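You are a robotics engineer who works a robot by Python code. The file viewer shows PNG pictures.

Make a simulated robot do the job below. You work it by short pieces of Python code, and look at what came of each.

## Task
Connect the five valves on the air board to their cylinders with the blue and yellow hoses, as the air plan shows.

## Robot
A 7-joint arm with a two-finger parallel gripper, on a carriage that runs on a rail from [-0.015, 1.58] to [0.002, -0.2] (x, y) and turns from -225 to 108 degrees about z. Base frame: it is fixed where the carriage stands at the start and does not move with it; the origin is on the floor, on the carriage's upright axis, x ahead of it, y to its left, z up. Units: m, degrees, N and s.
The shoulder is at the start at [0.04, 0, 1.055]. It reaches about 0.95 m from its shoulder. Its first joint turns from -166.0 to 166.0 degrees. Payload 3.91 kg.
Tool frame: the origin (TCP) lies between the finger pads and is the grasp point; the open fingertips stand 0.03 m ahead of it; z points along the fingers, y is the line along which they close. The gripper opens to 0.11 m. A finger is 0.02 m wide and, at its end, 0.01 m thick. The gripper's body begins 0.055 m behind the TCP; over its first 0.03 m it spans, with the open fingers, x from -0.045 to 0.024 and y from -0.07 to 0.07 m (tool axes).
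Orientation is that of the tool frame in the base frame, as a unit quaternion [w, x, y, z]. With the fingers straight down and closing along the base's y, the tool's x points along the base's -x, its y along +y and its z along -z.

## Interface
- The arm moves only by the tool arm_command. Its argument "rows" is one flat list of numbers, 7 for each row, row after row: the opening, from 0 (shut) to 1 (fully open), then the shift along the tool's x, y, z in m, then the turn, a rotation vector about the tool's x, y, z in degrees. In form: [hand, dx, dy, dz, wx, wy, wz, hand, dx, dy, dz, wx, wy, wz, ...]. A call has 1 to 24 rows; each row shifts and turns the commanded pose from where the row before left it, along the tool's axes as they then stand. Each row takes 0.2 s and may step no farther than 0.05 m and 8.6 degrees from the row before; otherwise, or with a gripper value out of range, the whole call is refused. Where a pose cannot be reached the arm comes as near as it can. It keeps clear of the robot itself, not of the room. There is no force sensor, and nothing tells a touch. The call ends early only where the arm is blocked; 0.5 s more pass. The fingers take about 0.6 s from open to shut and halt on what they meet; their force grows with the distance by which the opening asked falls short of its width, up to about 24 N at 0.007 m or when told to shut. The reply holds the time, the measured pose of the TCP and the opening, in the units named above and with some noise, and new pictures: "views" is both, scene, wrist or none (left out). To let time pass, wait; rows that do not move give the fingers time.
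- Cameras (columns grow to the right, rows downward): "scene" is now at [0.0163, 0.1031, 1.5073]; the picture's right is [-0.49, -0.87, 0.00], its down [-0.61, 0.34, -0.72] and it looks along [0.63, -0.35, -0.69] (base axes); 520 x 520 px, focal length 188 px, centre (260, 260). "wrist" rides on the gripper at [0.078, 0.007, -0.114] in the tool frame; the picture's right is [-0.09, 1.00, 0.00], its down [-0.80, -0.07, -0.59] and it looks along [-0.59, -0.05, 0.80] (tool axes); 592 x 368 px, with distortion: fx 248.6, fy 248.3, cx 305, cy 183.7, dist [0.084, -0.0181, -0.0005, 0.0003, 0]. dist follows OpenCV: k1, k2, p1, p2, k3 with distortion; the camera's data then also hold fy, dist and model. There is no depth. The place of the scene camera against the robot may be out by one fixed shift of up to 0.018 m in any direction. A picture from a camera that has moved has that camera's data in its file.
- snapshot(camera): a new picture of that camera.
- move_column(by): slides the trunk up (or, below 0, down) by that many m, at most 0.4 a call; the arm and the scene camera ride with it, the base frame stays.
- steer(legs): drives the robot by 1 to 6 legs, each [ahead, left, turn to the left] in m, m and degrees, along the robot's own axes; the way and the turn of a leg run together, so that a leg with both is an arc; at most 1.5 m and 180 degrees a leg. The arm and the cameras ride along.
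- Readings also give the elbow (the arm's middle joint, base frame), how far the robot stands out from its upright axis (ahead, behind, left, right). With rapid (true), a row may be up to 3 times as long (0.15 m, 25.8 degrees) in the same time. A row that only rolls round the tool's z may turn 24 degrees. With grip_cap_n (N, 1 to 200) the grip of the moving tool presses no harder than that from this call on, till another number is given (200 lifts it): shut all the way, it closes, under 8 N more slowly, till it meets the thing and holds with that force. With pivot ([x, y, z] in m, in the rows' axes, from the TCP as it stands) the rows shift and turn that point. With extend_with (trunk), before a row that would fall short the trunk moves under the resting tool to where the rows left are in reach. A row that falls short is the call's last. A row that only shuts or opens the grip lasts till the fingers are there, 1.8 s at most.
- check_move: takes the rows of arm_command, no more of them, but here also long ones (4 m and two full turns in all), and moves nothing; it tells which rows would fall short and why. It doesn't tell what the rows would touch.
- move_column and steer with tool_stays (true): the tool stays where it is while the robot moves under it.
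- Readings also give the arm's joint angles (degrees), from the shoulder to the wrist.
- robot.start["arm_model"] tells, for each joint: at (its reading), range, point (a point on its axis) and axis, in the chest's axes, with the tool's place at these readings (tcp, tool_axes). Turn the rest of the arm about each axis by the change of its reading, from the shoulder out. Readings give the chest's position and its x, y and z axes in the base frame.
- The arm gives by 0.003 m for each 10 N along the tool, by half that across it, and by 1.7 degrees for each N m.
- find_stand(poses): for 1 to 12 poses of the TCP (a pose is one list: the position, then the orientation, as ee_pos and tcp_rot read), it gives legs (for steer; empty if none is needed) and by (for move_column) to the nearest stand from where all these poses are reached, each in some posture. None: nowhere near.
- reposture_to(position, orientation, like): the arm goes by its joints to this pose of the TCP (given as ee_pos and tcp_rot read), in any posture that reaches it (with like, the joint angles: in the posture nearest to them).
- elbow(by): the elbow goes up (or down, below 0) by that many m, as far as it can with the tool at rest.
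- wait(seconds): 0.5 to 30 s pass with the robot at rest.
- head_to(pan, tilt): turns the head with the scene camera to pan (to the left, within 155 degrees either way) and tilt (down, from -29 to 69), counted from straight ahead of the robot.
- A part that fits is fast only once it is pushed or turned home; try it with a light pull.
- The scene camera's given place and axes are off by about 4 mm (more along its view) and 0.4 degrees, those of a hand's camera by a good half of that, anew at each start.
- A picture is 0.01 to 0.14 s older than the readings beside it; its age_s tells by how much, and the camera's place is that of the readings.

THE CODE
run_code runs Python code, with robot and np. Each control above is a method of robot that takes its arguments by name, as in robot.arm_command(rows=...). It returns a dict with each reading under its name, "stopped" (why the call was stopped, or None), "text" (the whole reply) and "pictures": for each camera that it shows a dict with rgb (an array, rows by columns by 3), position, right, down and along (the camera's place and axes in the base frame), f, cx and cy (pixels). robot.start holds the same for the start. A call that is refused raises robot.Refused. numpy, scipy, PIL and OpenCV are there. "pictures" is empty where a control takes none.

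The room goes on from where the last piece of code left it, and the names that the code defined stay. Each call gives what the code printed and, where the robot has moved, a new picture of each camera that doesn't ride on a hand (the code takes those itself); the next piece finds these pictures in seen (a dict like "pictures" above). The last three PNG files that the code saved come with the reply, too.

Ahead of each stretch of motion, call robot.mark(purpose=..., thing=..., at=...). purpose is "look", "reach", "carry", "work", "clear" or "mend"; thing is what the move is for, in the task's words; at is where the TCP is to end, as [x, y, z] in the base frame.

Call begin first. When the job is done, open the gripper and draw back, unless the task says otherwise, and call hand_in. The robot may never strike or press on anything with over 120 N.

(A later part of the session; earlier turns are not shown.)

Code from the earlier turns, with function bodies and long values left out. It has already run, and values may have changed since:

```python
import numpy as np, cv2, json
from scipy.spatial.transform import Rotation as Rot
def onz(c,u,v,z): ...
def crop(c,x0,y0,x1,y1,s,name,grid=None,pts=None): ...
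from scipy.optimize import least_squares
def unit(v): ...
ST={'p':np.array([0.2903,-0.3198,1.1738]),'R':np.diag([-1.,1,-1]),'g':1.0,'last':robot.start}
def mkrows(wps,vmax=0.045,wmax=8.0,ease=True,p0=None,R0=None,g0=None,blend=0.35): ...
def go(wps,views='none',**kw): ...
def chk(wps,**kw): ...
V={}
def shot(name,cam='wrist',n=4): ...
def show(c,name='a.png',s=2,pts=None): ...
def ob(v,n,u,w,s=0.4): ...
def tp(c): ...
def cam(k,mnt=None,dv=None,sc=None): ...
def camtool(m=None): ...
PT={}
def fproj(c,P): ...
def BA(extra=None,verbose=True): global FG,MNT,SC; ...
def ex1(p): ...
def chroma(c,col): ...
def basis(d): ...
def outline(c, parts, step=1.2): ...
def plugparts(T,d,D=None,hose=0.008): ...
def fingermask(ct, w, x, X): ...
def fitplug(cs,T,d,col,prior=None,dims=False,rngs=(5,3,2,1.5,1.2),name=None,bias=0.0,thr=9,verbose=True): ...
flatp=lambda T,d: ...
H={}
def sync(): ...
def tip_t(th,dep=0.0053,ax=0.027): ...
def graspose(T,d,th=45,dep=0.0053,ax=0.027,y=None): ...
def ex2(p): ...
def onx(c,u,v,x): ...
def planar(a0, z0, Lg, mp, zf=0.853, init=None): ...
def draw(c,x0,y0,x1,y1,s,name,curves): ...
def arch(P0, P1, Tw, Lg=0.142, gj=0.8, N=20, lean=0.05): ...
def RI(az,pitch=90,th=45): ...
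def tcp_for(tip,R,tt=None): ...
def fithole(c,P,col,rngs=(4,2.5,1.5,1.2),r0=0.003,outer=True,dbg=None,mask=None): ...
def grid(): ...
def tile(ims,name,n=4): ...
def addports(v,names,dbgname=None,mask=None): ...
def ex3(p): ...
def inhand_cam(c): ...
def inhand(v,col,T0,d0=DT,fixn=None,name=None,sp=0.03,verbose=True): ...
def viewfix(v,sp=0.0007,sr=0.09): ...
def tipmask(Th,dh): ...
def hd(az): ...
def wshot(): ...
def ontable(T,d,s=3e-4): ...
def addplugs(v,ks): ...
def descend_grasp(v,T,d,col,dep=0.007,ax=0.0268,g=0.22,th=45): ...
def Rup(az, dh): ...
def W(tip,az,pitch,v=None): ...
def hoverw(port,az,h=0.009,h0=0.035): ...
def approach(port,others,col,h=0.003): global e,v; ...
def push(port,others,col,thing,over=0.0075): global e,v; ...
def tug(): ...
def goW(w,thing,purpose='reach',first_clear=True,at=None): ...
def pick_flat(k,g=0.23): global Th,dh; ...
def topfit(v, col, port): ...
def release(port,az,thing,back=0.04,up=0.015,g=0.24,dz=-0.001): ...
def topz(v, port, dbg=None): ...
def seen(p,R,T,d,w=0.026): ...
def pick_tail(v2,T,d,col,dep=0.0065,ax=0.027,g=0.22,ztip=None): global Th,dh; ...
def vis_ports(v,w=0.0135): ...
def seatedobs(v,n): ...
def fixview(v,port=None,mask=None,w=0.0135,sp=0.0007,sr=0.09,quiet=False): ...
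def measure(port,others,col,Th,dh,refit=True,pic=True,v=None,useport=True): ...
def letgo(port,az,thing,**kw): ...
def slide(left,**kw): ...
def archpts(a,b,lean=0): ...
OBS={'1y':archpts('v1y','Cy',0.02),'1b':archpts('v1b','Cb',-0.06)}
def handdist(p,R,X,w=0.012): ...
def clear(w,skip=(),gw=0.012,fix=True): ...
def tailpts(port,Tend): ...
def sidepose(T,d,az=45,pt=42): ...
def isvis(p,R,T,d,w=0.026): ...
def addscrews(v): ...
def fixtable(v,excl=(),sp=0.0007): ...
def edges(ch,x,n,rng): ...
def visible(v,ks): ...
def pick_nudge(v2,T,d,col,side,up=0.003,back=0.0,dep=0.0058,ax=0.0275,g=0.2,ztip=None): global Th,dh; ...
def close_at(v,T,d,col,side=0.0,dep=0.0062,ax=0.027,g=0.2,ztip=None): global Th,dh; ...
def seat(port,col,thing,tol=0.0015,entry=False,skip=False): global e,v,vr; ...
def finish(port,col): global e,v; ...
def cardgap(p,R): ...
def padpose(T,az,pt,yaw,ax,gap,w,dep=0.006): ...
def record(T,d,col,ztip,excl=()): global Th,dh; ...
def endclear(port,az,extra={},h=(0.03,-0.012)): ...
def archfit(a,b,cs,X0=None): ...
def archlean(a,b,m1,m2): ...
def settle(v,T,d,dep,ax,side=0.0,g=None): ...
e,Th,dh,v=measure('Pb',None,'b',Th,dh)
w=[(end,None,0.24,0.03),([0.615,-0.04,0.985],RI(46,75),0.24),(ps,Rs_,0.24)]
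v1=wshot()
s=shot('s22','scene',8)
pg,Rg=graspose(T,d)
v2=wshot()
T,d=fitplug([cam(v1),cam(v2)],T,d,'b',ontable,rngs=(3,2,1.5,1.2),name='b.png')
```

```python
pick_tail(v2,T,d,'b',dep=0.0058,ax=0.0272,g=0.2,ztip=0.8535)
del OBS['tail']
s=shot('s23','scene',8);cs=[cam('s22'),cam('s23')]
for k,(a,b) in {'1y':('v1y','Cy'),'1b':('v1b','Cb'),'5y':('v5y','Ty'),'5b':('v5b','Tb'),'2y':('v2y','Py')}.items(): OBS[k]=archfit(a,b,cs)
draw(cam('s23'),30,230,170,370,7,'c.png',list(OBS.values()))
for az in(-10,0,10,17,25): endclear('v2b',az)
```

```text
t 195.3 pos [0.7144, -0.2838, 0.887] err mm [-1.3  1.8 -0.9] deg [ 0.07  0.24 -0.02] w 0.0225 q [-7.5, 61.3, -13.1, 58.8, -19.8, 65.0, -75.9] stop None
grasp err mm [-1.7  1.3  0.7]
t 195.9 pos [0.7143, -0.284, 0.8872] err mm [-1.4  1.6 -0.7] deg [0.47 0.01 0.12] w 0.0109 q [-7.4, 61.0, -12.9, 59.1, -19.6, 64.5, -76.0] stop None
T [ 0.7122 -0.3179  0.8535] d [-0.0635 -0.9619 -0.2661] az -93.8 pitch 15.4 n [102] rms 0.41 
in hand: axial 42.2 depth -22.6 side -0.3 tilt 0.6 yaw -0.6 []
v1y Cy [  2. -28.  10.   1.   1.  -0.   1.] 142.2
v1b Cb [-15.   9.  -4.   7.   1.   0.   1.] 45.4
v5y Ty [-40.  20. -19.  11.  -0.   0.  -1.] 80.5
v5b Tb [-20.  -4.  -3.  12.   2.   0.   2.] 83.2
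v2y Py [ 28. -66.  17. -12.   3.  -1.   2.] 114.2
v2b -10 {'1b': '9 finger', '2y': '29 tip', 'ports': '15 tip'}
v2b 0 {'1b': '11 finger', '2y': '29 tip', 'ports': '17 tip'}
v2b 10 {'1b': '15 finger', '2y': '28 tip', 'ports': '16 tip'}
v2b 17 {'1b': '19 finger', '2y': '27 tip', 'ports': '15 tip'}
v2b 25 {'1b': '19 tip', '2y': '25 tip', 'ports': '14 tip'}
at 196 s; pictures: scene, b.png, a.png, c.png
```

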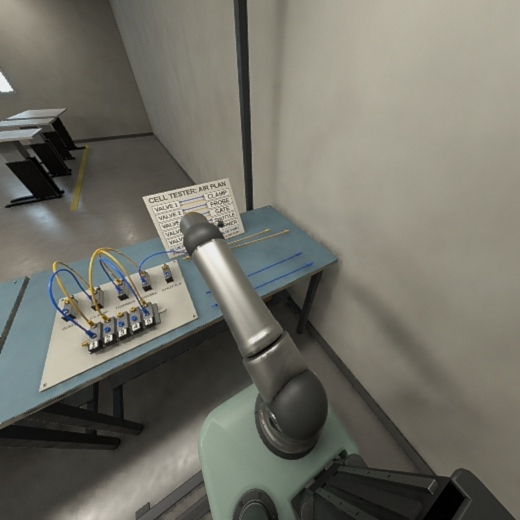

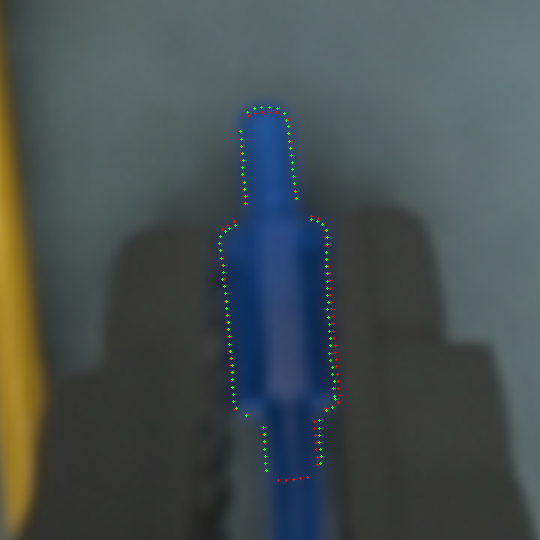

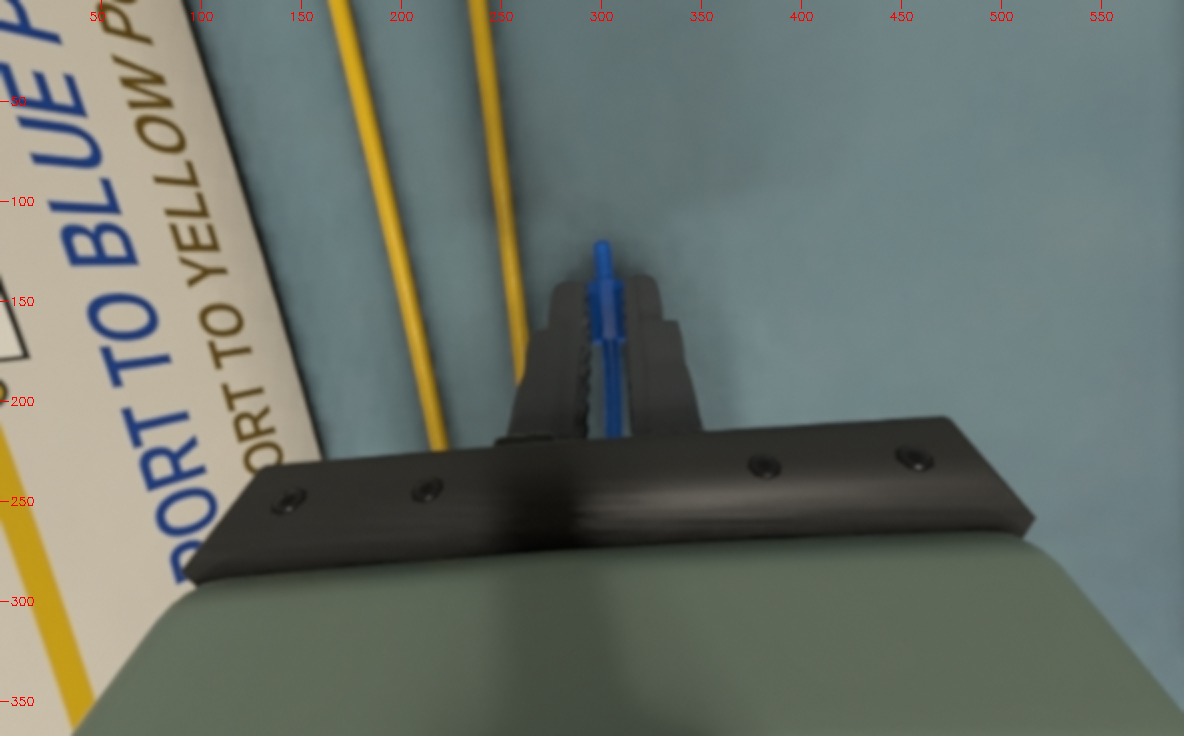

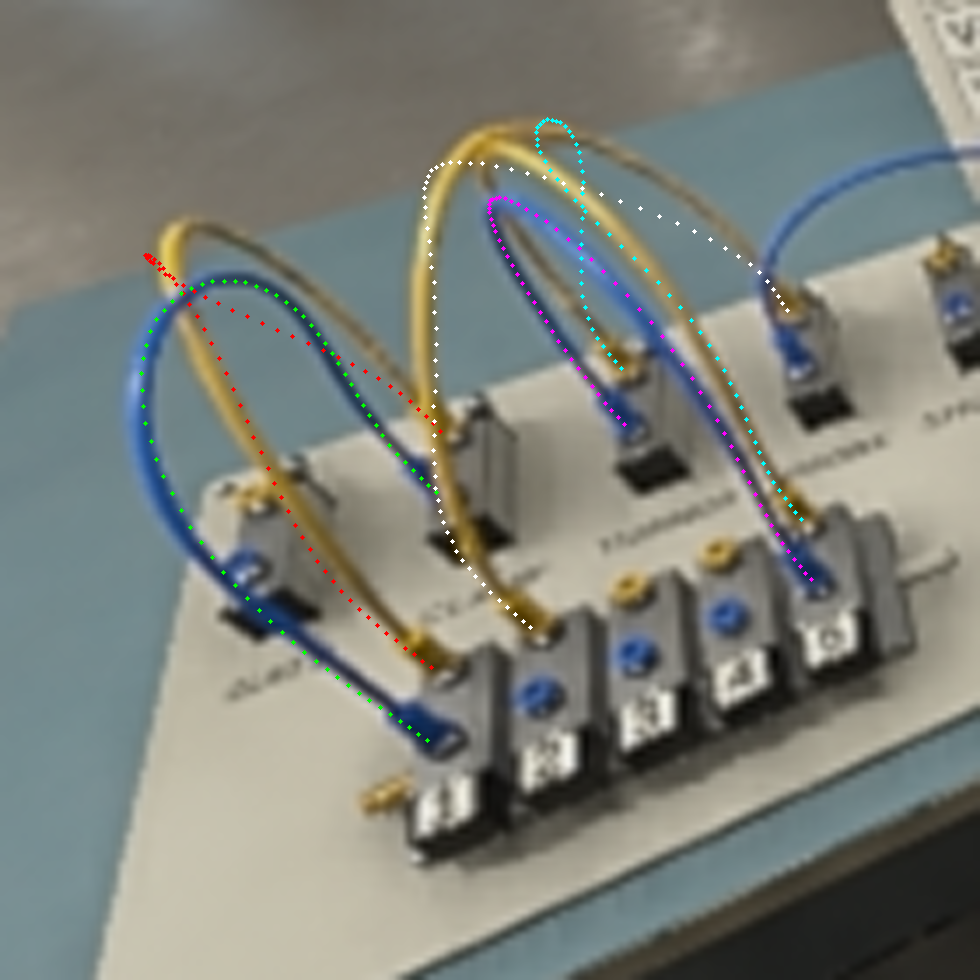

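```python
def archpx(a,b,obs):
    # obs: list of (cam, pixel array)
    X=archpts(a,b);t=np.linspace(0,1,len(X));u=np.clip((t-0.045)/0.91,0,1);e=unit((PT[b]-PT[a])*[1,1,0]);n=np.cross([0,0,1.],e)
    M=np.array([np.sin(np.pi*u)**2,np.sin(np.pi*u)*np.sin(2*np.pi*u),np.sin(np.pi*u)*np.sin(3*np.pi*u)]).T
    def cur(z): return X+np.outer(M@z[:3],n)+np.outer(M[:,:2]@z[3:5],e)+np.outer(M[:,:2]@z[5:7],[0,0,1])
    def f(z):
        o=[];Y=cur(z);s=np.linspace(0,len(Y)-1,600);Y=np.array([np.interp(s,np.arange(len(Y)),Y[:,i]) for i in range(3)]).T
        for c,px in obs:
            x=fproj(c,Y);o.append(np.linalg.norm(x[None]-np.array(px)[:,None],axis=2).min(1)/0.5)
        return np.r_[np.concatenate(o),z[:2]/0.015,z[2]/0.004,z[3]/0.008,z[4:]/0.003]
    best=min((least_squares(f,np.r_[l,m,np.zeros(5)],x_scale=0.01,loss='soft_l1',diff_step=None) for l in(-.03,0,.03) for m in(-.015,0,.015)),key=lambda s:s.cost)
    print(a,b,np.round(best.x*1e3),round(best.cost,1));return cur(best.x)
def unc(P,x0,y0,s): return np.array(P,float)/s+[x0,y0]-0.5
c=cam('s23')
OBS['1y']=archpx('v1y','Cy',[(c,unc([(350,570),(270,480),(200,360),(172,270),(185,225),(250,260),(330,320),(400,390)],30,230,7))])
OBS['2y']=archpx('v2y','Py',[(c,unc([(470,540),(430,430),(417,300),(440,180),(490,130),(570,135),(660,180),(740,250)],30,230,7))])
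OBS['5y']=archpx('v5y','Ty',[(c,unc([(750,440),(700,340),(620,220),(540,155),(480,150),(495,205),(560,300)],30,230,7))])
draw(c,30,230,170,370,7,'c.png',list(OBS.values()))
print({k:X[X[:,2].argmax()].round(3) for k,X in OBS.items()})
for az in(10,17):
    w=[W([0.71,-0.305,0.90],86,24,0.03),W([0.65,-0.14,1.02],65,40),W([0.575,0.01,1.12],38,52),W([0.50,0.135,1.11],20,62),W([0.47,0.178,1.02],az,88),W([0.482,0.187,0.955],az,90,0.03)]+hoverw('v2b',az,h=0.007,h0=0.024)
    clear(w+hoverw('v2b',az,-0.012)[1:],skip=('v2b',))
chk(w)
```

```text
v1y Cy [ -9. -10.  -1.  11.  -0.   1.  -1.] 6.7
v2y Py [ 23. -29.  -3.  19.   0.   2.  -1.] 7.4
v5y Ty [-18. -10.   0.  13.  -1.   2.  -1.] 2.7
{'1y': array([0.639, 0.232, 1.103]), '1b': array([0.592, 0.23 , 1.104]), '5b': array([0.604, 0.105, 1.1  ]), '5y': array([0.649, 0.103, 1.099]), '2y': array([0.658, 0.142, 1.094])}
{'1y': '40mm tip @62/65 (end 41)', '1b': '16mm finger @62/65 (end 17)', '5b': '43mm tip @41/65 (end 54)', '2y': '31mm tip @62/65 (end 32)', 'ports': '16mm tip @64/65 (end 16)'}
{'1y': '42mm tip @62/65 (end 43)', '1b': '19mm tip @62/65 (end 20)', '5b': '43mm tip @41/65 (end 49)', '2y': '30mm tip @62/65 (end 30)', 'ports': '15mm tip @64/65 (end 15)'}
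22 every row is in reach
at 196 s; pictures: scene, c.png
```

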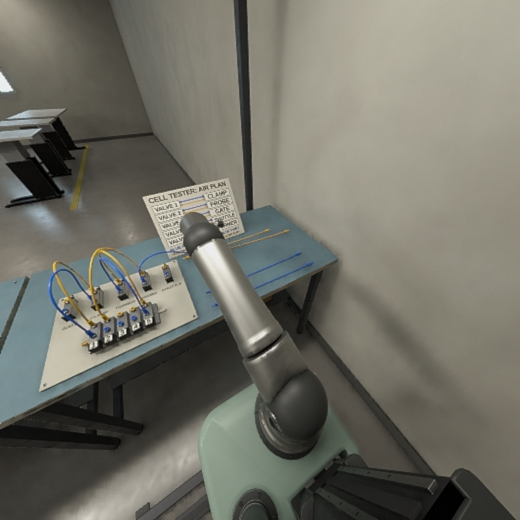

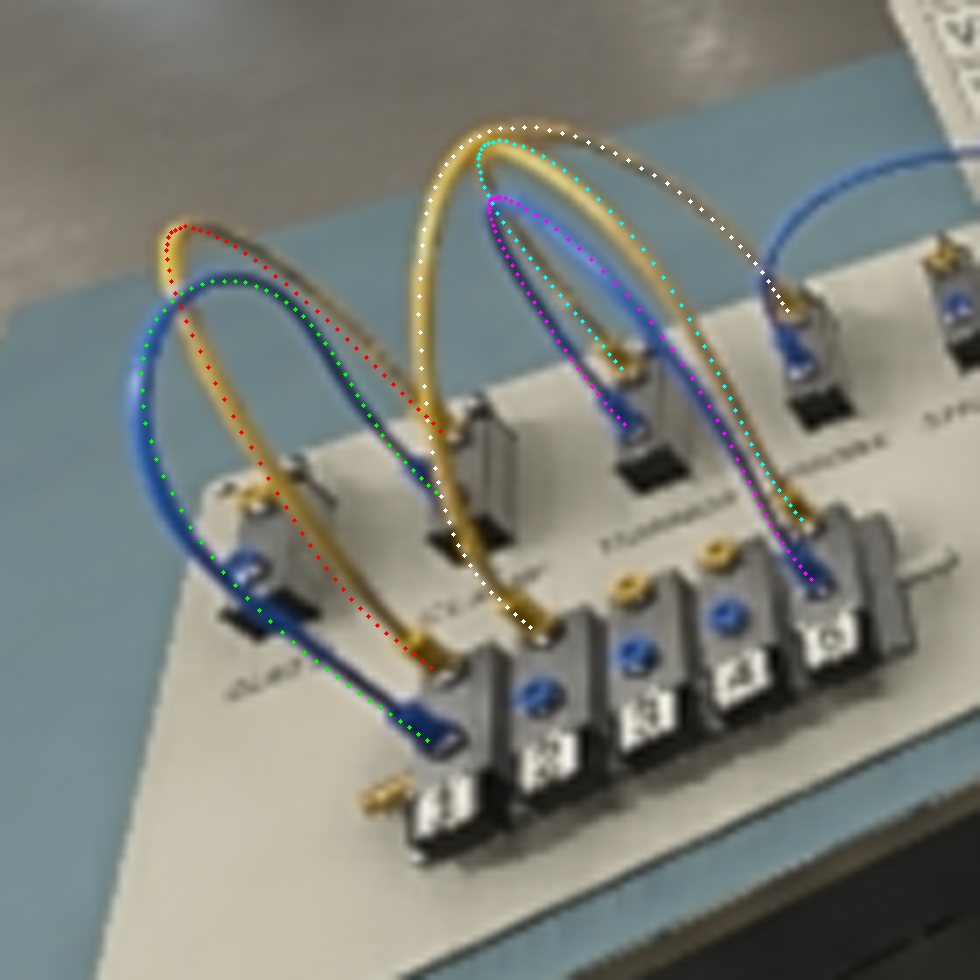

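```python
az=14
w=[W([0.71,-0.305,0.90],86,24,0.03),W([0.65,-0.14,1.02],65,40),W([0.575,0.01,1.12],38,52),W([0.505,0.135,1.115],20,62),W([0.472,0.178,1.02],az,88),W([0.484,0.187,0.955],az,90,0.03)]+hoverw('v2b',az,h=0.007,h0=0.024)
goW(w,'blue hose to valve 2 blue port','carry')
e,Th,dh,v=measure('v2b',None,'b',Th,dh);show(V[v],'b.png')
s=shot('s24','scene',8);crop(s,20,220,200,370,6,'c.png',10)
```

```text
t 200.8 pos [0.4825, 0.1907, 0.9632] err mm [-0.9  1.5  2.8] deg [0.13 0.28 0.16] w 0.0112 q [-87.3, 38.0, -47.6, 114.5, -64.6, 0.8, 106.2] stop None
w107 fix mm [-0.   0.6 -0.2] v2b(-0.1,0.1) v3y(-0.4,-0.7) v3b(0.0,0.0) v4y(0.2,-0.6) v4b(0.2,0.5) v1b[0.3] v5y[0.2] v5b[-0.4]
w107 tip axial 41.79 depth -22.61 side 0.59 mm; tilt 0.6 yaw 0.4
w107 tip-port mm [-1.48  2.45 10.09] dir [-0.007  0.019 -1.   ] port in tool (ax,depth,side) [10.06 -0.75 -2.87]
at 201 s; pictures: scene, a.png, b.png, c.png
```

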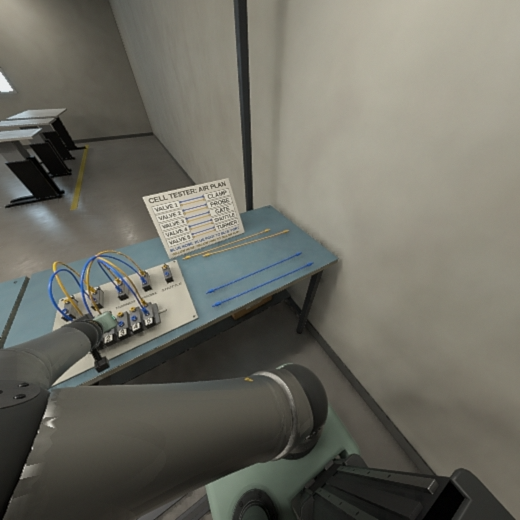

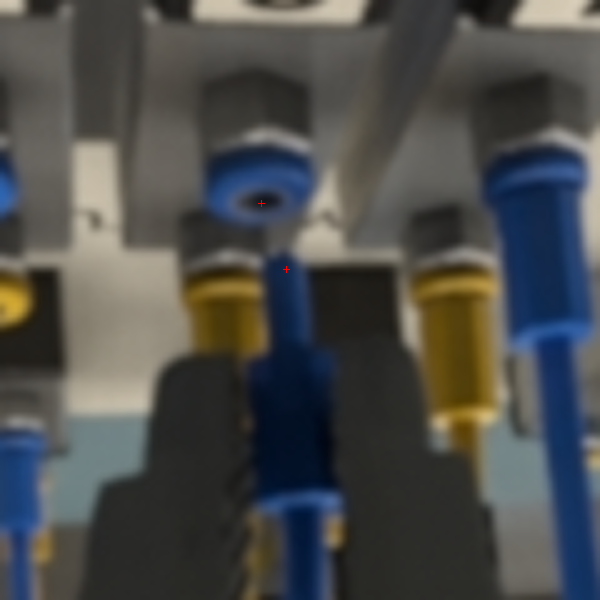

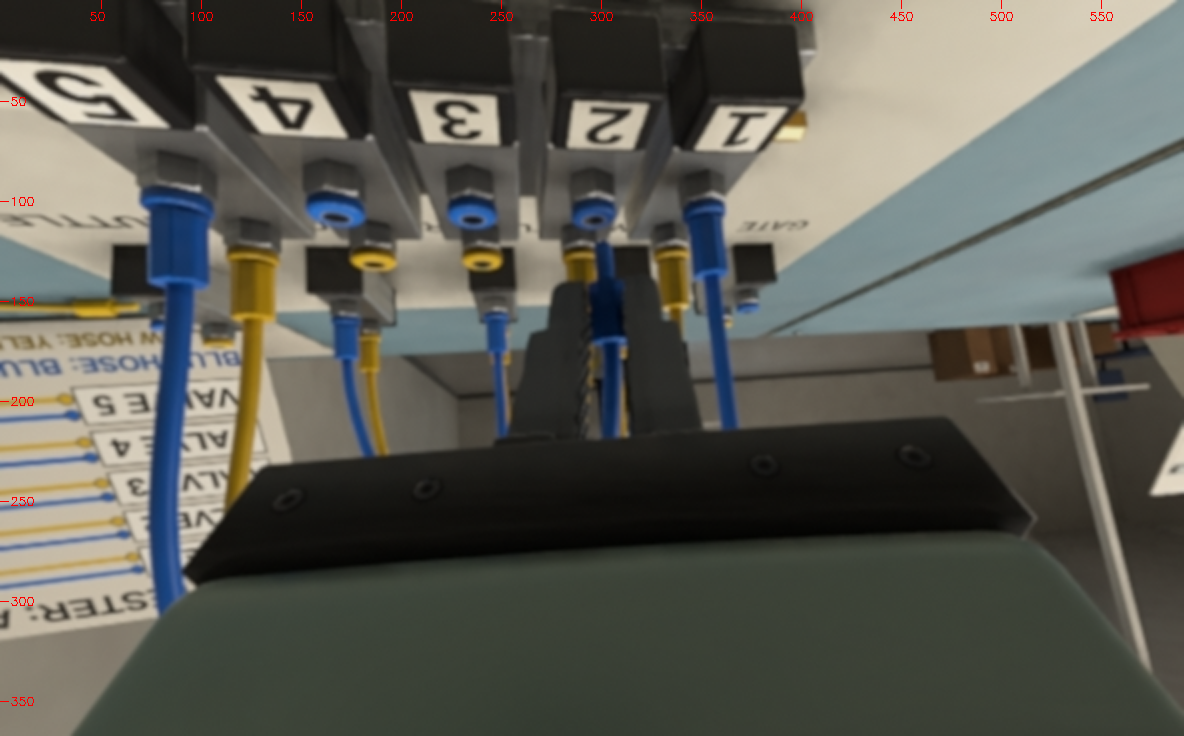

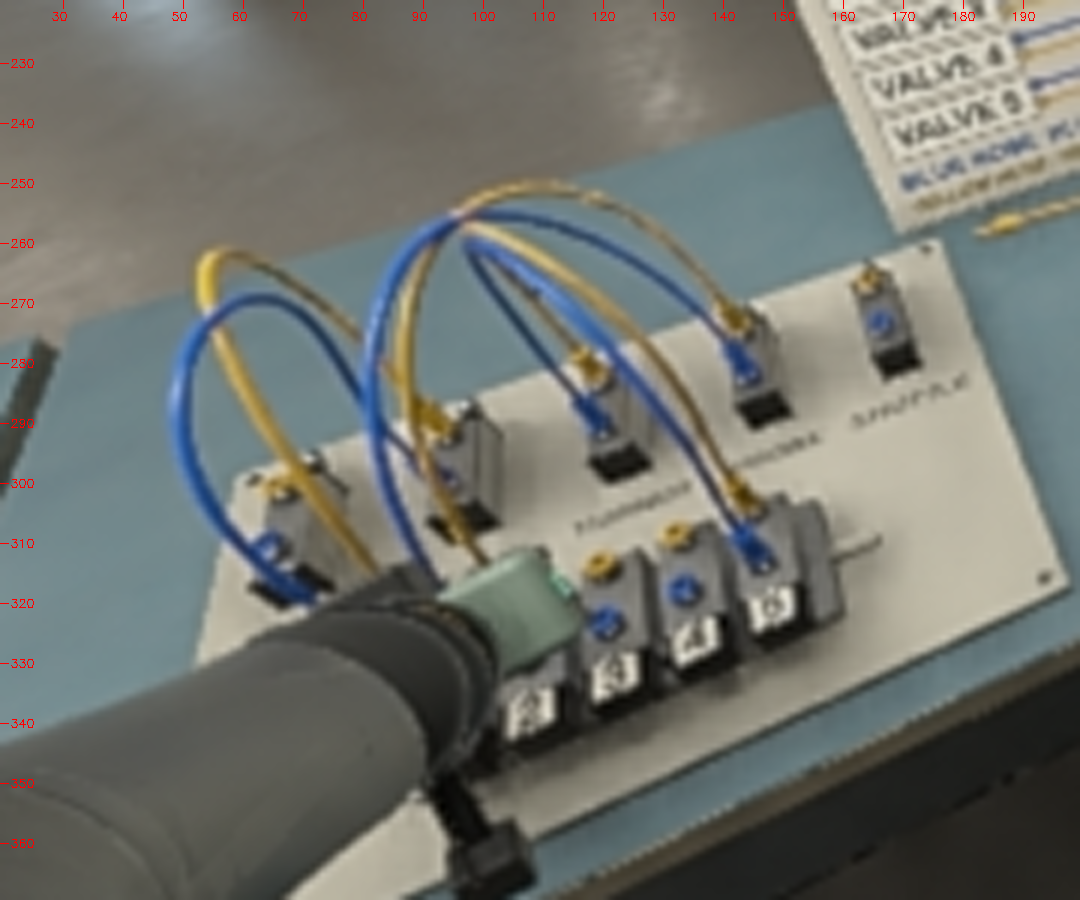

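```python
seat('v2b','b','blue hose into valve 2 blue port')
end=letgo('v2b',14,'blue hose at valve 2',g=0.21,back=0.045,up=0.018)
```

```text
t 201.5 pos [0.4849, 0.1873, 0.9576] err mm [-0.   0.6  4.2] deg [ 0.11  0.28 -0.1 ] w 0.0112 q [-88.5, 40.0, -50.0, 114.8, -63.7, -1.6, 106.6] stop None
w108 fix mm [-0.2  0.6 -0.1] v3y(-0.2,-1.0) v3b(-0.1,-0.0) v4y(0.3,-0.6) v4b(0.0,0.3) v2b(0.2,0.4) v1b[0.1] v5y[0.5] v5b[-0.3]
w108 tip-port mm [ 0.5 -0.3  3.7] dir [-0.008  0.019 -1.   ] port in tool (ax,depth,side) [3.71 0.44 0.37]
t 202.9 pos [0.4833, 0.1885, 0.9402] err mm [-1.3  1.5 10.3] deg [ 0.59 -0.55  0.18] w 0.0111 q [-92.8, 46.6, -56.3, 115.4, -58.3, -7.9, 106.5] stop None
w109 fix mm [ 0.2  0.1 -0.2] v3b(-0.3,-0.0) v4y(0.4,-0.6) v4b(0.1,0.2) v5y[0.5] v5b[-0.5]
w109 tip-port mm [  0.08   0.53 -12.03] dir [ 0.008  0.028 -1.   ] port in tool (ax,depth,side) [-12.04  -0.1   -0.27]
depth by reading 13.7, top 20.1
t 203.6 pos [0.4838, 0.1887, 0.9405] err mm [-0.8  1.7  1.5] deg [0.24 0.18 0.19] w 0.0111 q [-91.1, 44.5, -53.9, 115.2, -60.0, -6.0, 106.2] stop None
w110 fix mm [-0.   0.1 -0.2] v3b(-0.2,-0.4) v4y(0.3,0.6) v4b(-0.2,-0.1) v5y[0.5] v5b[-0.2]
w110 tip-port mm [  0.09   0.33 -12.97] dir [-0.006  0.021 -1.   ] port in tool (ax,depth,side) [-12.97   0.03  -0.09]
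after pull: moved -0.9 mm, top 19.4
t 204.2 pos [0.484, 0.1877, 0.94] err mm [-0.6  0.7  2. ] deg [ 0.31  0.2  -0.27] w 0.0234 q [-90.8, 44.4, -53.6, 115.1, -59.9, -5.6, 106.4] stop None
w111 fix mm [-0.1  0.4  0. ] v3b(0.0,-0.7) v4y(0.4,0.1) v4b(-0.2,0.2) v5y[0.6] v5b[-0.2]
top after release 19.5
at 204 s; pictures: scene, b.png, a.png, c.png
```

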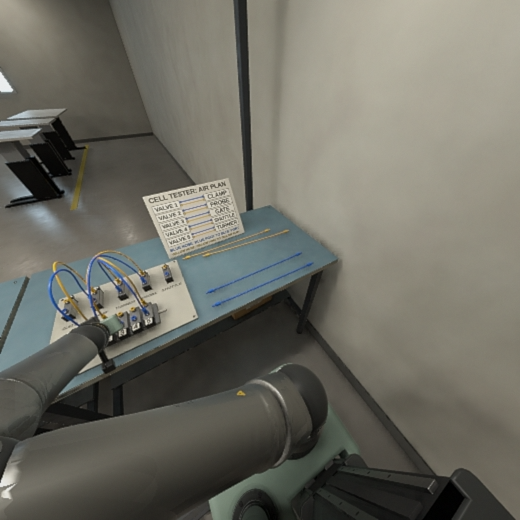

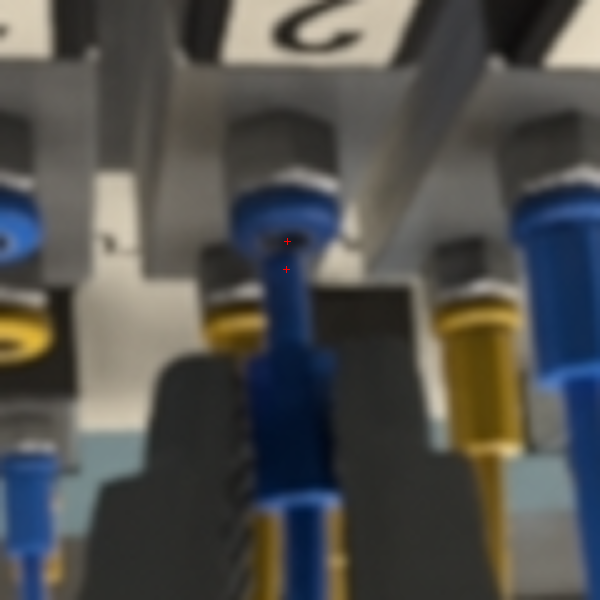

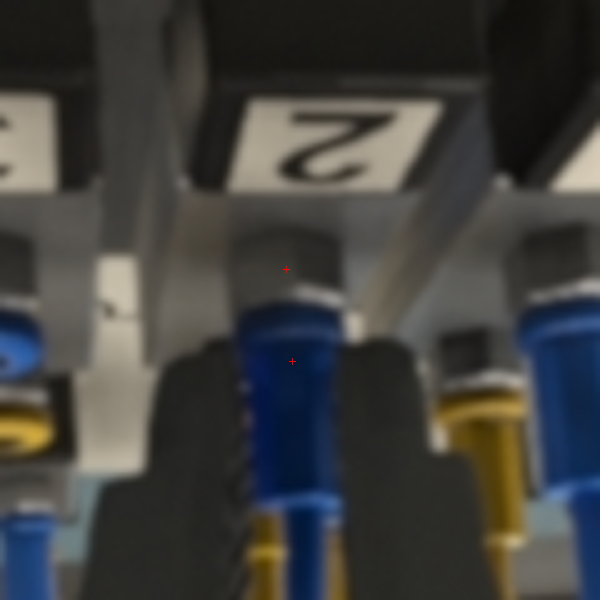

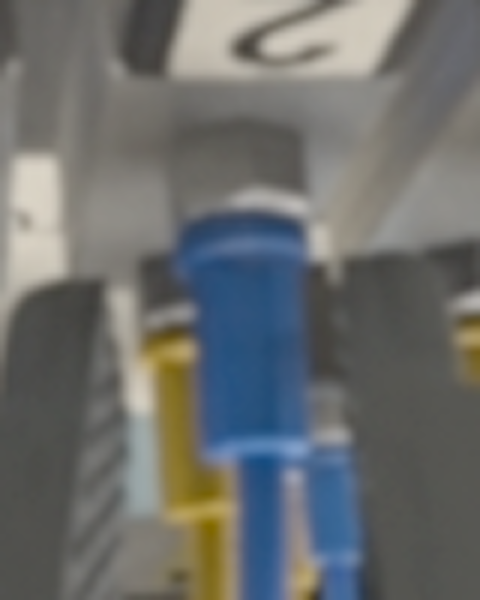

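```python
c=cam('s24')
OBS['2b']=archpx('v2b','Pb',[(c,unc([(415,550),(380,460),(372,370),(400,270),(460,218),(560,228),(650,275),(715,330)],20,220,6))])
OBS['2y']=archpx('v2y','Py',[(c,unc([(460,520),(420,430),(405,340),(425,250),(480,195),(550,185),(630,215),(700,280)],20,220,6))])
draw(c,30,230,170,370,7,'c.png',list(OBS.values()))
A4y=archpts('v4y','Sy');A4b=archpts('v4b','Sb');A3y=archpts('v3y','Gy');A3b=archpts('v3b','Gb')
for az in(-20,-10,0,10,20): endclear('v4y',az)
for az in(-20,-10,0,10,20): endclear('v3y',az,{'4y':A4y})
for az in(-20,-10,0,10,20): endclear('v3y',az,{'4y':A4y,'4b':A4b})
for az in(-10,0,10): endclear('v4b',az,{'4y':A4y,'3y':A3y})
for az in(-10,0,10): endclear('v3b',az,{'4y':A4y,'3y':A3y,'4b':A4b})
for az in(0,10,20,30,45): endclear('Sy',az)
for az in(0,10,20,30,45): endclear('Sb',az,{'4y':A4y})
for az in(0,-10,-20,-30,-45,-60,-90): endclear('Gy',az)
for az in(0,-10,-20,-30,-45,-60,-90): endclear('Gb',az,{'3y':A3y})
```

```text
v2b Pb [ 40. -20.   1.  15.  -1.   2.  -1.] 4.5
v2y Py [  9. -18.  -7.   6.   0.   1.  -1.] 6.4
v4y -20 {'1b': '24 body', '5b': '13 body', '5y': '19 tip', '2y': '5 body', '2b': '-13 body', 'ports': '14 tip'}
v4y -10 {'5b': '5 body', '5y': '18 finger', '2y': '16 body', '2b': '-4 body', 'ports': '16 tip'}
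v4y 0 {'5b': '-2 body', '5y': '13 finger', '2y': '27 body', '2b': '2 body', 'ports': '17 finger'}
v4y 10 {'5b': '-7 body', '5y': '10 finger', '2b': '13 body', 'ports': '15 tip'}
v4y 20 {'5b': '-12 body', '5y': '8 finger', '2b': '26 body', 'ports': '13 tip'}
v3y -20 {'1y': '5 body', '1b': '-13 body', '2y': '2 finger', '2b': '-9 body', '4y': '19 tip', 'ports': '14 tip'}
v3y -10 {'1y': '17 body', '1b': '-3 body', '5b': '21 body', '2y': '4 finger', '2b': '-5 body', '4y': '17 finger', 'ports': '16 tip'}
v3y 0 {'1y': '29 body', '1b': '5 body', '5b': '13 body', '2y': '8 finger', '2b': '-1 body', '4y': '13 finger', 'ports': '17 tip'}
v3y 10 {'1b': '12 body', '5b': '4 body', '5y': '26 body', '2y': '12 finger', '2b': '4 body', '4y': '10 finger', 'ports': '15 tip'}
v3y 20 {'1b': '22 body', '5b': '-6 body', '5y': '14 body', '2y': '16 tip', '2b': '10 body', '4y': '8 finger', 'ports': '13 tip'}
v3y -20 {'1y': '5 body', '1b': '-13 body', '2y': '2 finger', '2b': '-9 body', '4y': '19 tip', '4b': '10 body', 'ports': '14 tip'}
v3y -10 {'1y': '17 body', '1b': '-3 body', '5b': '21 body', '2y': '4 finger', '2b': '-5 body', '4y': '17 finger', '4b': '2 body', 'ports': '16 tip'}
v3y 0 {'1y': '29 body', '1b': '5 body', '5b': '13 body', '2y': '8 finger', '2b': '-1 body', '4y': '13 finger', '4b': '-4 body', 'ports': '17 tip'}
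v3y 10 {'1b': '12 body', '5b': '4 body', '5y': '26 body', '2y': '12 finger', '2b': '4 body', '4y': '10 finger', '4b': '-10 body', 'ports': '15 tip'}
v3y 20 {'1b': '22 body', '5b': '-6 body', '5y': '14 body', '2y': '16 tip', '2b': '10 body', '4y': '8 finger', '4b': '-14 body', 'ports': '13 tip'}
v4b -10 {'5b': '18 finger', '2b': '23 body', '4y': '31 tip', 'ports': '16 tip'}
v4b 0 {'5b': '13 finger', '4y': '32 tip', 'ports': '17 tip'}
v4b 10 {'5b': '10 finger', '4y': '31 tip', 'ports': '15 tip'}
v3b -10 {'1b': '14 body', '2b': '11 finger', '3y': '31 tip', '4b': '17 finger', 'ports': '16 tip'}
v3b 0 {'1b': '27 body', '2b': '14 finger', '3y': '32 tip', '4b': '13 finger', 'ports': '16 tip'}
v3b 10 {'5b': '25 body', '2b': '18 finger', '3y': '31 tip', '4b': '10 finger', 'ports': '15 tip'}
Sy 0 {'5y': '29 back', '2b': '26 body', 'ports': '20 finger'}
Sy 10 {'ports': '20 finger'}
Sy 20 {'ports': '19 finger'}
Sy 30 {'ports': '16 finger'}
Sy 45 {'ports': '14 finger'}
Sb 0 {'5b': '29 back', '5y': '20 body', '4y': '9 back'}
Sb 10 {'4y': '19 back'}
Sb 20 {'4y': '31 back'}
Sb 30 {'4y': '31 tip'}
Sb 45 {'4y': '27 tip'}
Gy 0 {'1y': '28 body', '1b': '23 body', 'ports': '20 finger'}
Gy -10 {'1b': '31 body', 'ports': '20 finger'}
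Gy -20 {'ports': '18 finger'}
Gy -30 {'ports': '16 finger'}
Gy -45 {'ports': '14 finger'}
Gy -60 {'ports': '16 finger'}
Gy -90 {'ports': '22 tip'}
Gb 0 {'3y': '18 back'}
Gb -10 {'3y': '30 back'}
Gb -20 {}
Gb -30 {'3y': '31 tip'}
Gb -45 {'3y': '27 tip'}
Gb -60 {'3y': '25 tip'}
Gb -90 {'3y': '18 finger', 'ports': '23 tip'}
at 204 s; pictures: c.png
```

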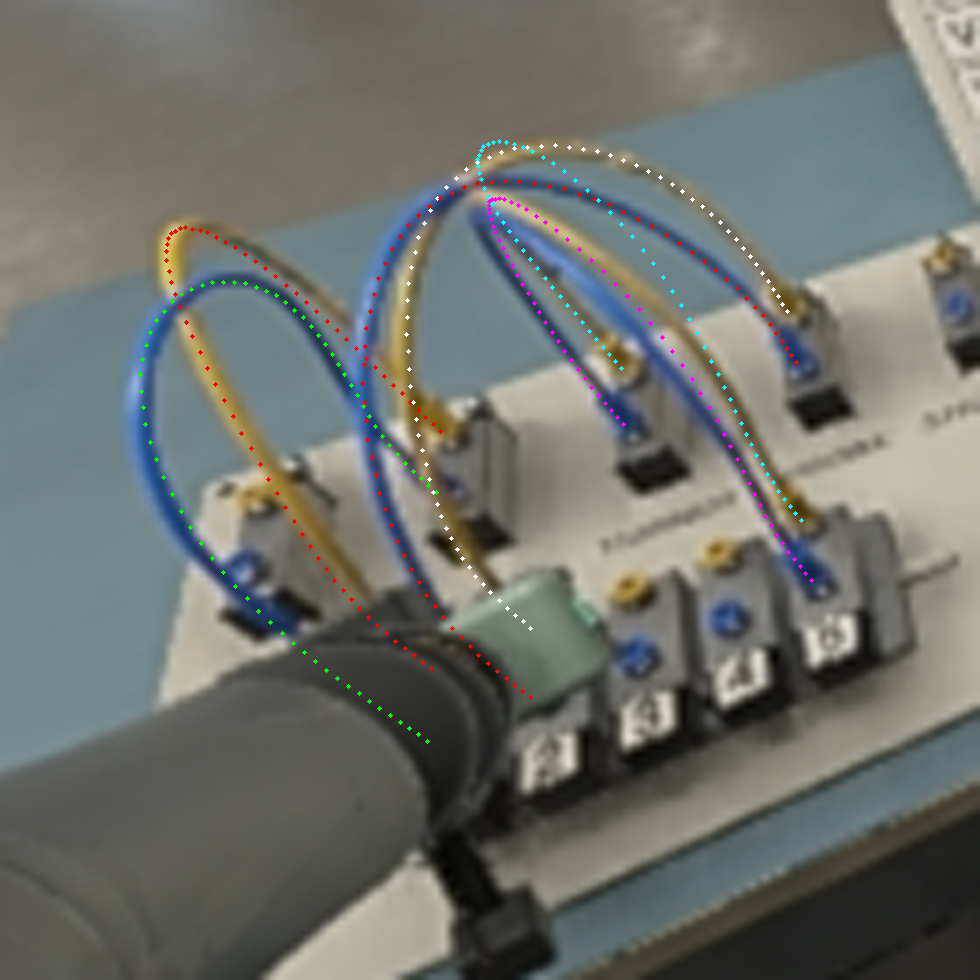

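```python
import types
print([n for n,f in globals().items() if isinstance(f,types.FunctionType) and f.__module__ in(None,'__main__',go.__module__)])
print(H['Y4'],H['Y5'],ST['last']['chest position'],end)
def RT(az,phi,al): return Rot.from_rotvec(np.cross([0,0,1.],hd(phi))*np.radians(al)).as_matrix()@RI(az,90)
def WT(tip,az,phi,al,v=None):
    R=RT(az,phi,al);w=(tcp_for(tip,R,Th),R,0);return w if v is None else w+(v,)
print(np.abs(RT(-90,-90,90)-RI(-90,0)).max())
pg,Rg=graspose(*H['Y4'],dep=0.0058,ax=0.0268);print(pg,cardgap(pg,Rg))
w=[(end,None,0.21,0.03),([0.42,0.11,1.0],RI(8,80),0.24),([0.46,-0.04,1.0],RI(-10,58),0.24),([0.63,-0.17,0.975],RI(-60,22),0.24),(pg+[0,0,0.028],Rg,0.24)]
clear(w,gw=0.023,skip=('v2b','2b'));r=chk(w+[(pg,Rg,0.23)])
print(robot.start['arm_model'])
```

```text
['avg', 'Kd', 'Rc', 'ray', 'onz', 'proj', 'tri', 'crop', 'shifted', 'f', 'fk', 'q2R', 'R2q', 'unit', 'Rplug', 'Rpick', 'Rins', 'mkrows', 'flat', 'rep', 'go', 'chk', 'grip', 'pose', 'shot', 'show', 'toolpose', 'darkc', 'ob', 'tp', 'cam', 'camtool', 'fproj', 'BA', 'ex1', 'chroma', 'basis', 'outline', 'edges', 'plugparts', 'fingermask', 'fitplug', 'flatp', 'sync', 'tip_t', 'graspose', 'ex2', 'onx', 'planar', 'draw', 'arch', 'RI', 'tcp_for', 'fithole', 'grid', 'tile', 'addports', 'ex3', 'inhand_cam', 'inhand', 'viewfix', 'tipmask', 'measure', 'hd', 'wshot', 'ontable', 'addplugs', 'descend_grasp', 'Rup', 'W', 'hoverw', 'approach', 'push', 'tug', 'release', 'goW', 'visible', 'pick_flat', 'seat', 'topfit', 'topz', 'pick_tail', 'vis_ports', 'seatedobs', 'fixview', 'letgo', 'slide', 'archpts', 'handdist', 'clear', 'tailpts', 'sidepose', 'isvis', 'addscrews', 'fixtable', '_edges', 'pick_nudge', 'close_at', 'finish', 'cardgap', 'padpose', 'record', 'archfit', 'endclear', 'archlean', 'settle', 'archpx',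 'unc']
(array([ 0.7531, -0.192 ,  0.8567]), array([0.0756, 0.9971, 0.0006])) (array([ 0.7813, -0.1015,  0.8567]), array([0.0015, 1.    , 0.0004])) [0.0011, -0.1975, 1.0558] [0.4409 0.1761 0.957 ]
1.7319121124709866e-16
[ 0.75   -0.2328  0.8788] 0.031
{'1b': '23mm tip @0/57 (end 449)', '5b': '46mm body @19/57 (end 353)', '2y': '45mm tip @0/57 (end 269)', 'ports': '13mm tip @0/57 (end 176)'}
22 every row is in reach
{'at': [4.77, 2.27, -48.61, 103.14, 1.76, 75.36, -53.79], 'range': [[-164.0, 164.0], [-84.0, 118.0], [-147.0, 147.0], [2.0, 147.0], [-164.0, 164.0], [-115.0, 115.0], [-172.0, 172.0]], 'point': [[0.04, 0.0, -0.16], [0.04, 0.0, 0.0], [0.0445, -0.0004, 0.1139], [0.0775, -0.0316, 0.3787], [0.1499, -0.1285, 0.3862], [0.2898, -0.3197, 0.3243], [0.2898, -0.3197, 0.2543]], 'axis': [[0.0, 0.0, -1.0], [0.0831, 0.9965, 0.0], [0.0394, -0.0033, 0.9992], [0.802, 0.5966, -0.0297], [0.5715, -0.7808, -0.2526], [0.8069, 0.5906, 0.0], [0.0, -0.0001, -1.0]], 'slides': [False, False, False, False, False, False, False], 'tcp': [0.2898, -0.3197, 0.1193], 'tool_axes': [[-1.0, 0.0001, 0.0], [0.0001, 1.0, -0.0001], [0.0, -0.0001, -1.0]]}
at 204 s; pictures: scene
```

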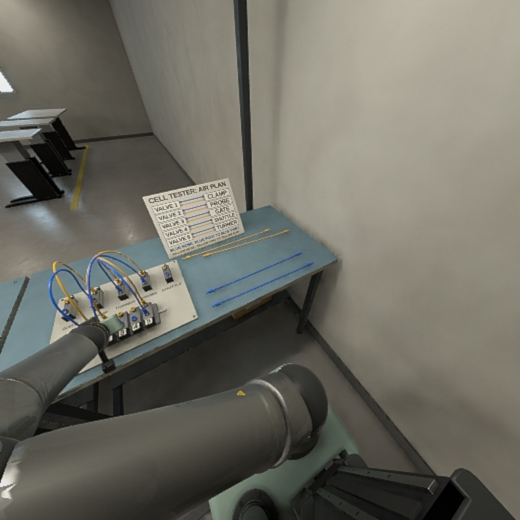

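```python
go(w[:1],ease=False);goW(w[1:],'yellow hose, first end',at=pg)
pick_flat('Y4',g=0.21)
s=shot('s25','scene',8);crop(s,20,215,300,370,4,'c.png',10)
```

```text
t 205.1 pos [0.4393, 0.1736, 0.9596] err mm [-1.6 -2.5  2.6] deg [ 0.31  0.2  -0.27] w 0.0234 q [-100.6, 40.4, -59.6, 122.5, -57.1, -4.6, 104.4] stop None
t 209.4 pos [0.7504, -0.2335, 0.9061] err mm [ 0.4 -0.7 -0.7] deg [0.44 0.24 0.32] w 0.0262 q [11.3, 71.4, -9.5, 39.5, 53.5, 85.2, 66.2] stop None
view fix mm [0.27 0.17 0.72] deg [0.02 0.01 0.01] res px [-0.04  0.03  0.08 -0.08]
T [ 0.7526 -0.1927  0.8567] d [0.0674 0.9977 0.    ] az 86.1 pitch -0.0 n [81] rms 0.25 
t 210.3 pos [0.7514, -0.2317, 0.8797] err mm [1.5 0.6 0.4] deg [0.37 0.23 0.11] w 0.023 q [11.4, 74.2, -9.1, 38.0, 53.4, 84.3, 65.1] stop None
grasp err mm [1.6 1.7 0.9]
t 210.9 pos [0.7514, -0.2316, 0.8797] err mm [1.5 0.7 0.4] deg [0.37 0.23 0.11] w 0.0112 q [11.4, 74.2, -9.1, 38.0, 53.4, 84.3, 65.1] stop None
T [ 0.7539 -0.1923  0.8567] d [0.0775 0.997  0.0002] az 85.6 pitch -0.0 n [103] rms 0.50 
in hand: axial 40.1 depth -22.9 side 0.1 tilt -0.3 yaw 0.7 []
at 211 s; pictures: scene, b.png, a.png, c.png
```

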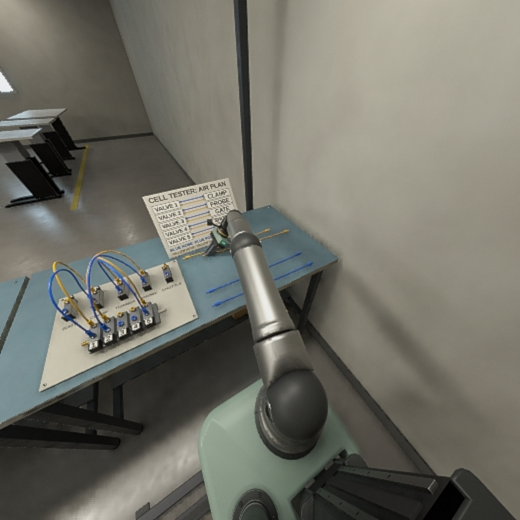

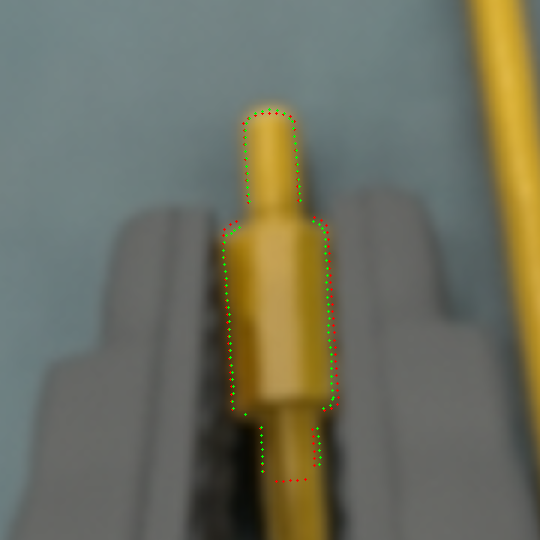

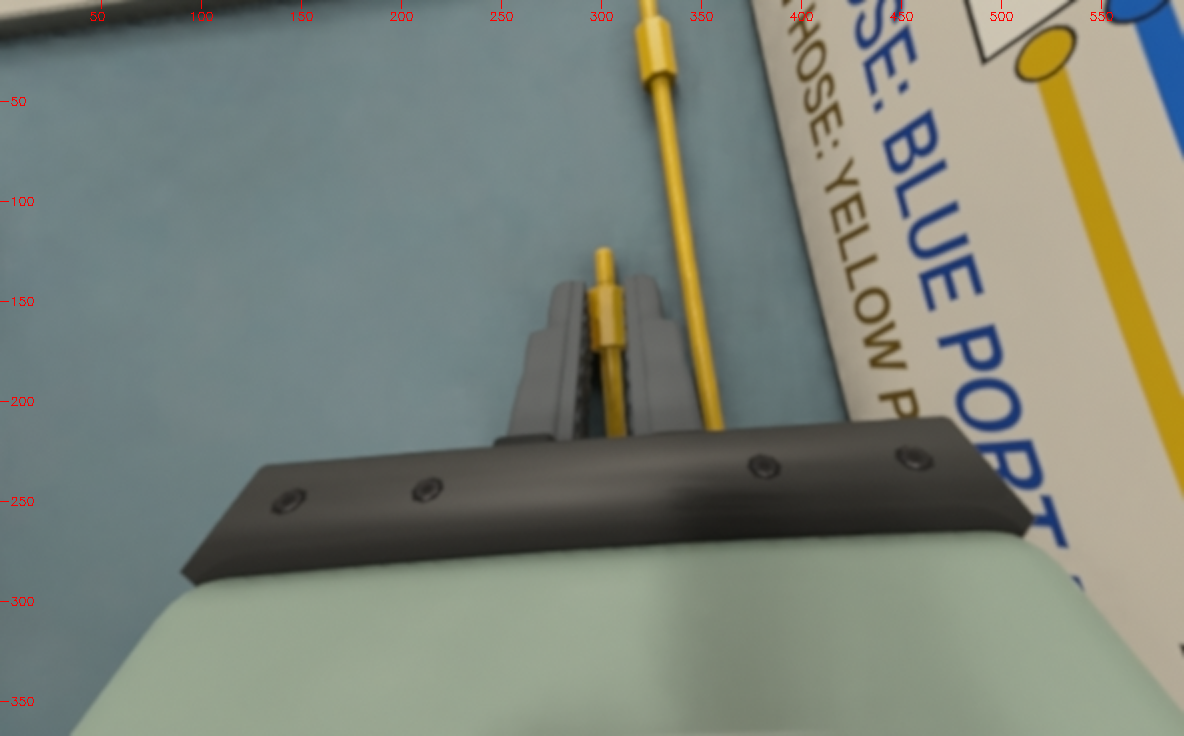

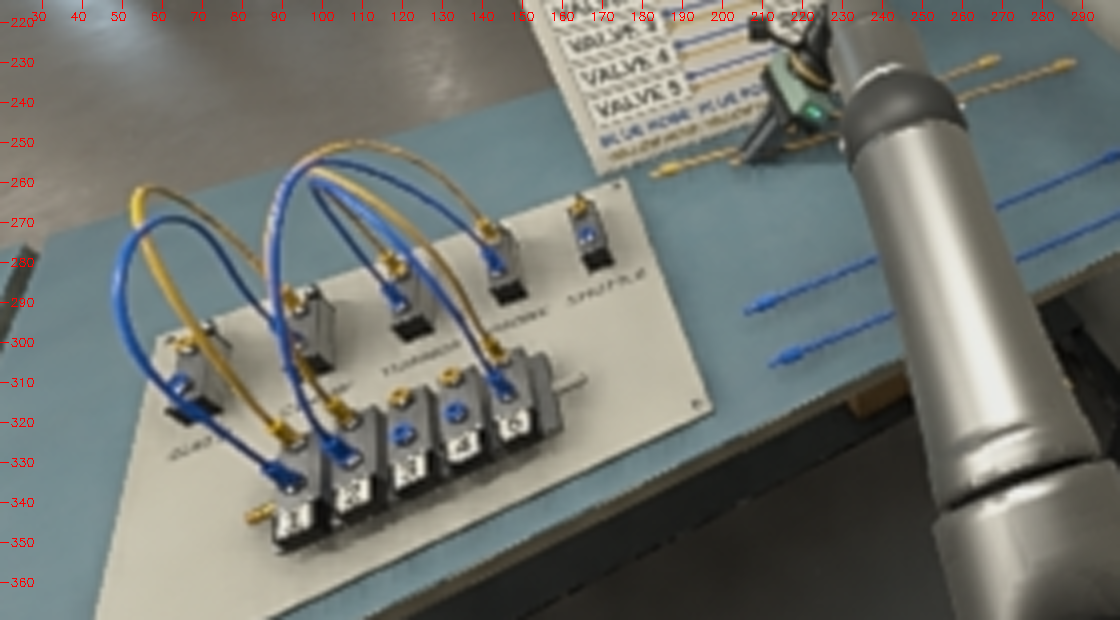

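```python
az=4
w=[WT([0.748,-0.188,0.888],-92,-94,85,0.03),WT([0.705,-0.14,0.94],-55,-105,52),WT([0.695,-0.07,0.958],-14,-115,20)]+hoverw('Sy',az,h=0.007,h0=0.028)
clear(w+hoverw('Sy',az,-0.012)[1:],skip=('Sy',));chk(w);rows,pp,RR=mkrows(w);print([cardgap(p,R) for p,R in zip(pp,RR)])
```

```text
{'5y': '37mm back @47/51 (end 43)', '2y': '41mm body @50/51 (end 41)', '2b': '29mm body @50/51 (end 29)', 'ports': '19mm finger @50/51 (end 19)'}
21 every row is in reach
[np.float64(0.044), np.float64(0.066), np.float64(0.087), np.float64(0.108), np.float64(0.13), np.float64(0.153), np.float64(0.177), np.float64(0.201), np.float64(0.223), np.float64(0.23), np.float64(0.236), np.float64(0.243), np.float64(0.251), np.float64(0.259), np.float64(0.267), np.float64(0.27), np.float64(0.255), np.float64(0.241), np.float64(0.228), np.float64(0.217), np.float64(0.212)]
at 211 s; pictures: scene
```

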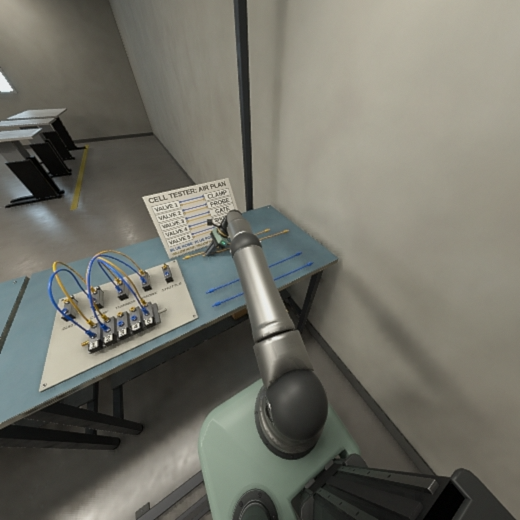

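```python
goW(w,'yellow hose to the SHUTTLE yellow port','carry')
e,Th,dh,v=measure('Sy',None,'y',Th,dh);show(V[v],'b.png')
s=shot('s26','scene',8);crop(s,110,215,300,310,6,'c.png',10)
```

```text
t 215.6 pos [0.6963, -0.0198, 0.9513] err mm [0.8 0.8 0.7] deg [ 0.08  0.01 -0.41] w 0.0112 q [-34.5, 39.9, -21.8, 98.8, 31.3, 0.4, -12.4] stop None
w114 fix mm [ 0.3 -0.7 -0. ] Sy(0.1,-0.3) Sb(-0.1,0.2) Py[0.2] Pb[-0.1]
w114 tip axial 39.32 depth -22.90 side 0.38 mm; tilt -0.2 yaw 0.5
w114 tip-port mm [ 0.24 -0.22  9.09] dir [-0.001 -0.001 -1.   ] port in tool (ax,depth,side) [9.08 0.19 0.32]
at 216 s; pictures: scene, a.png, b.png, c.png
```

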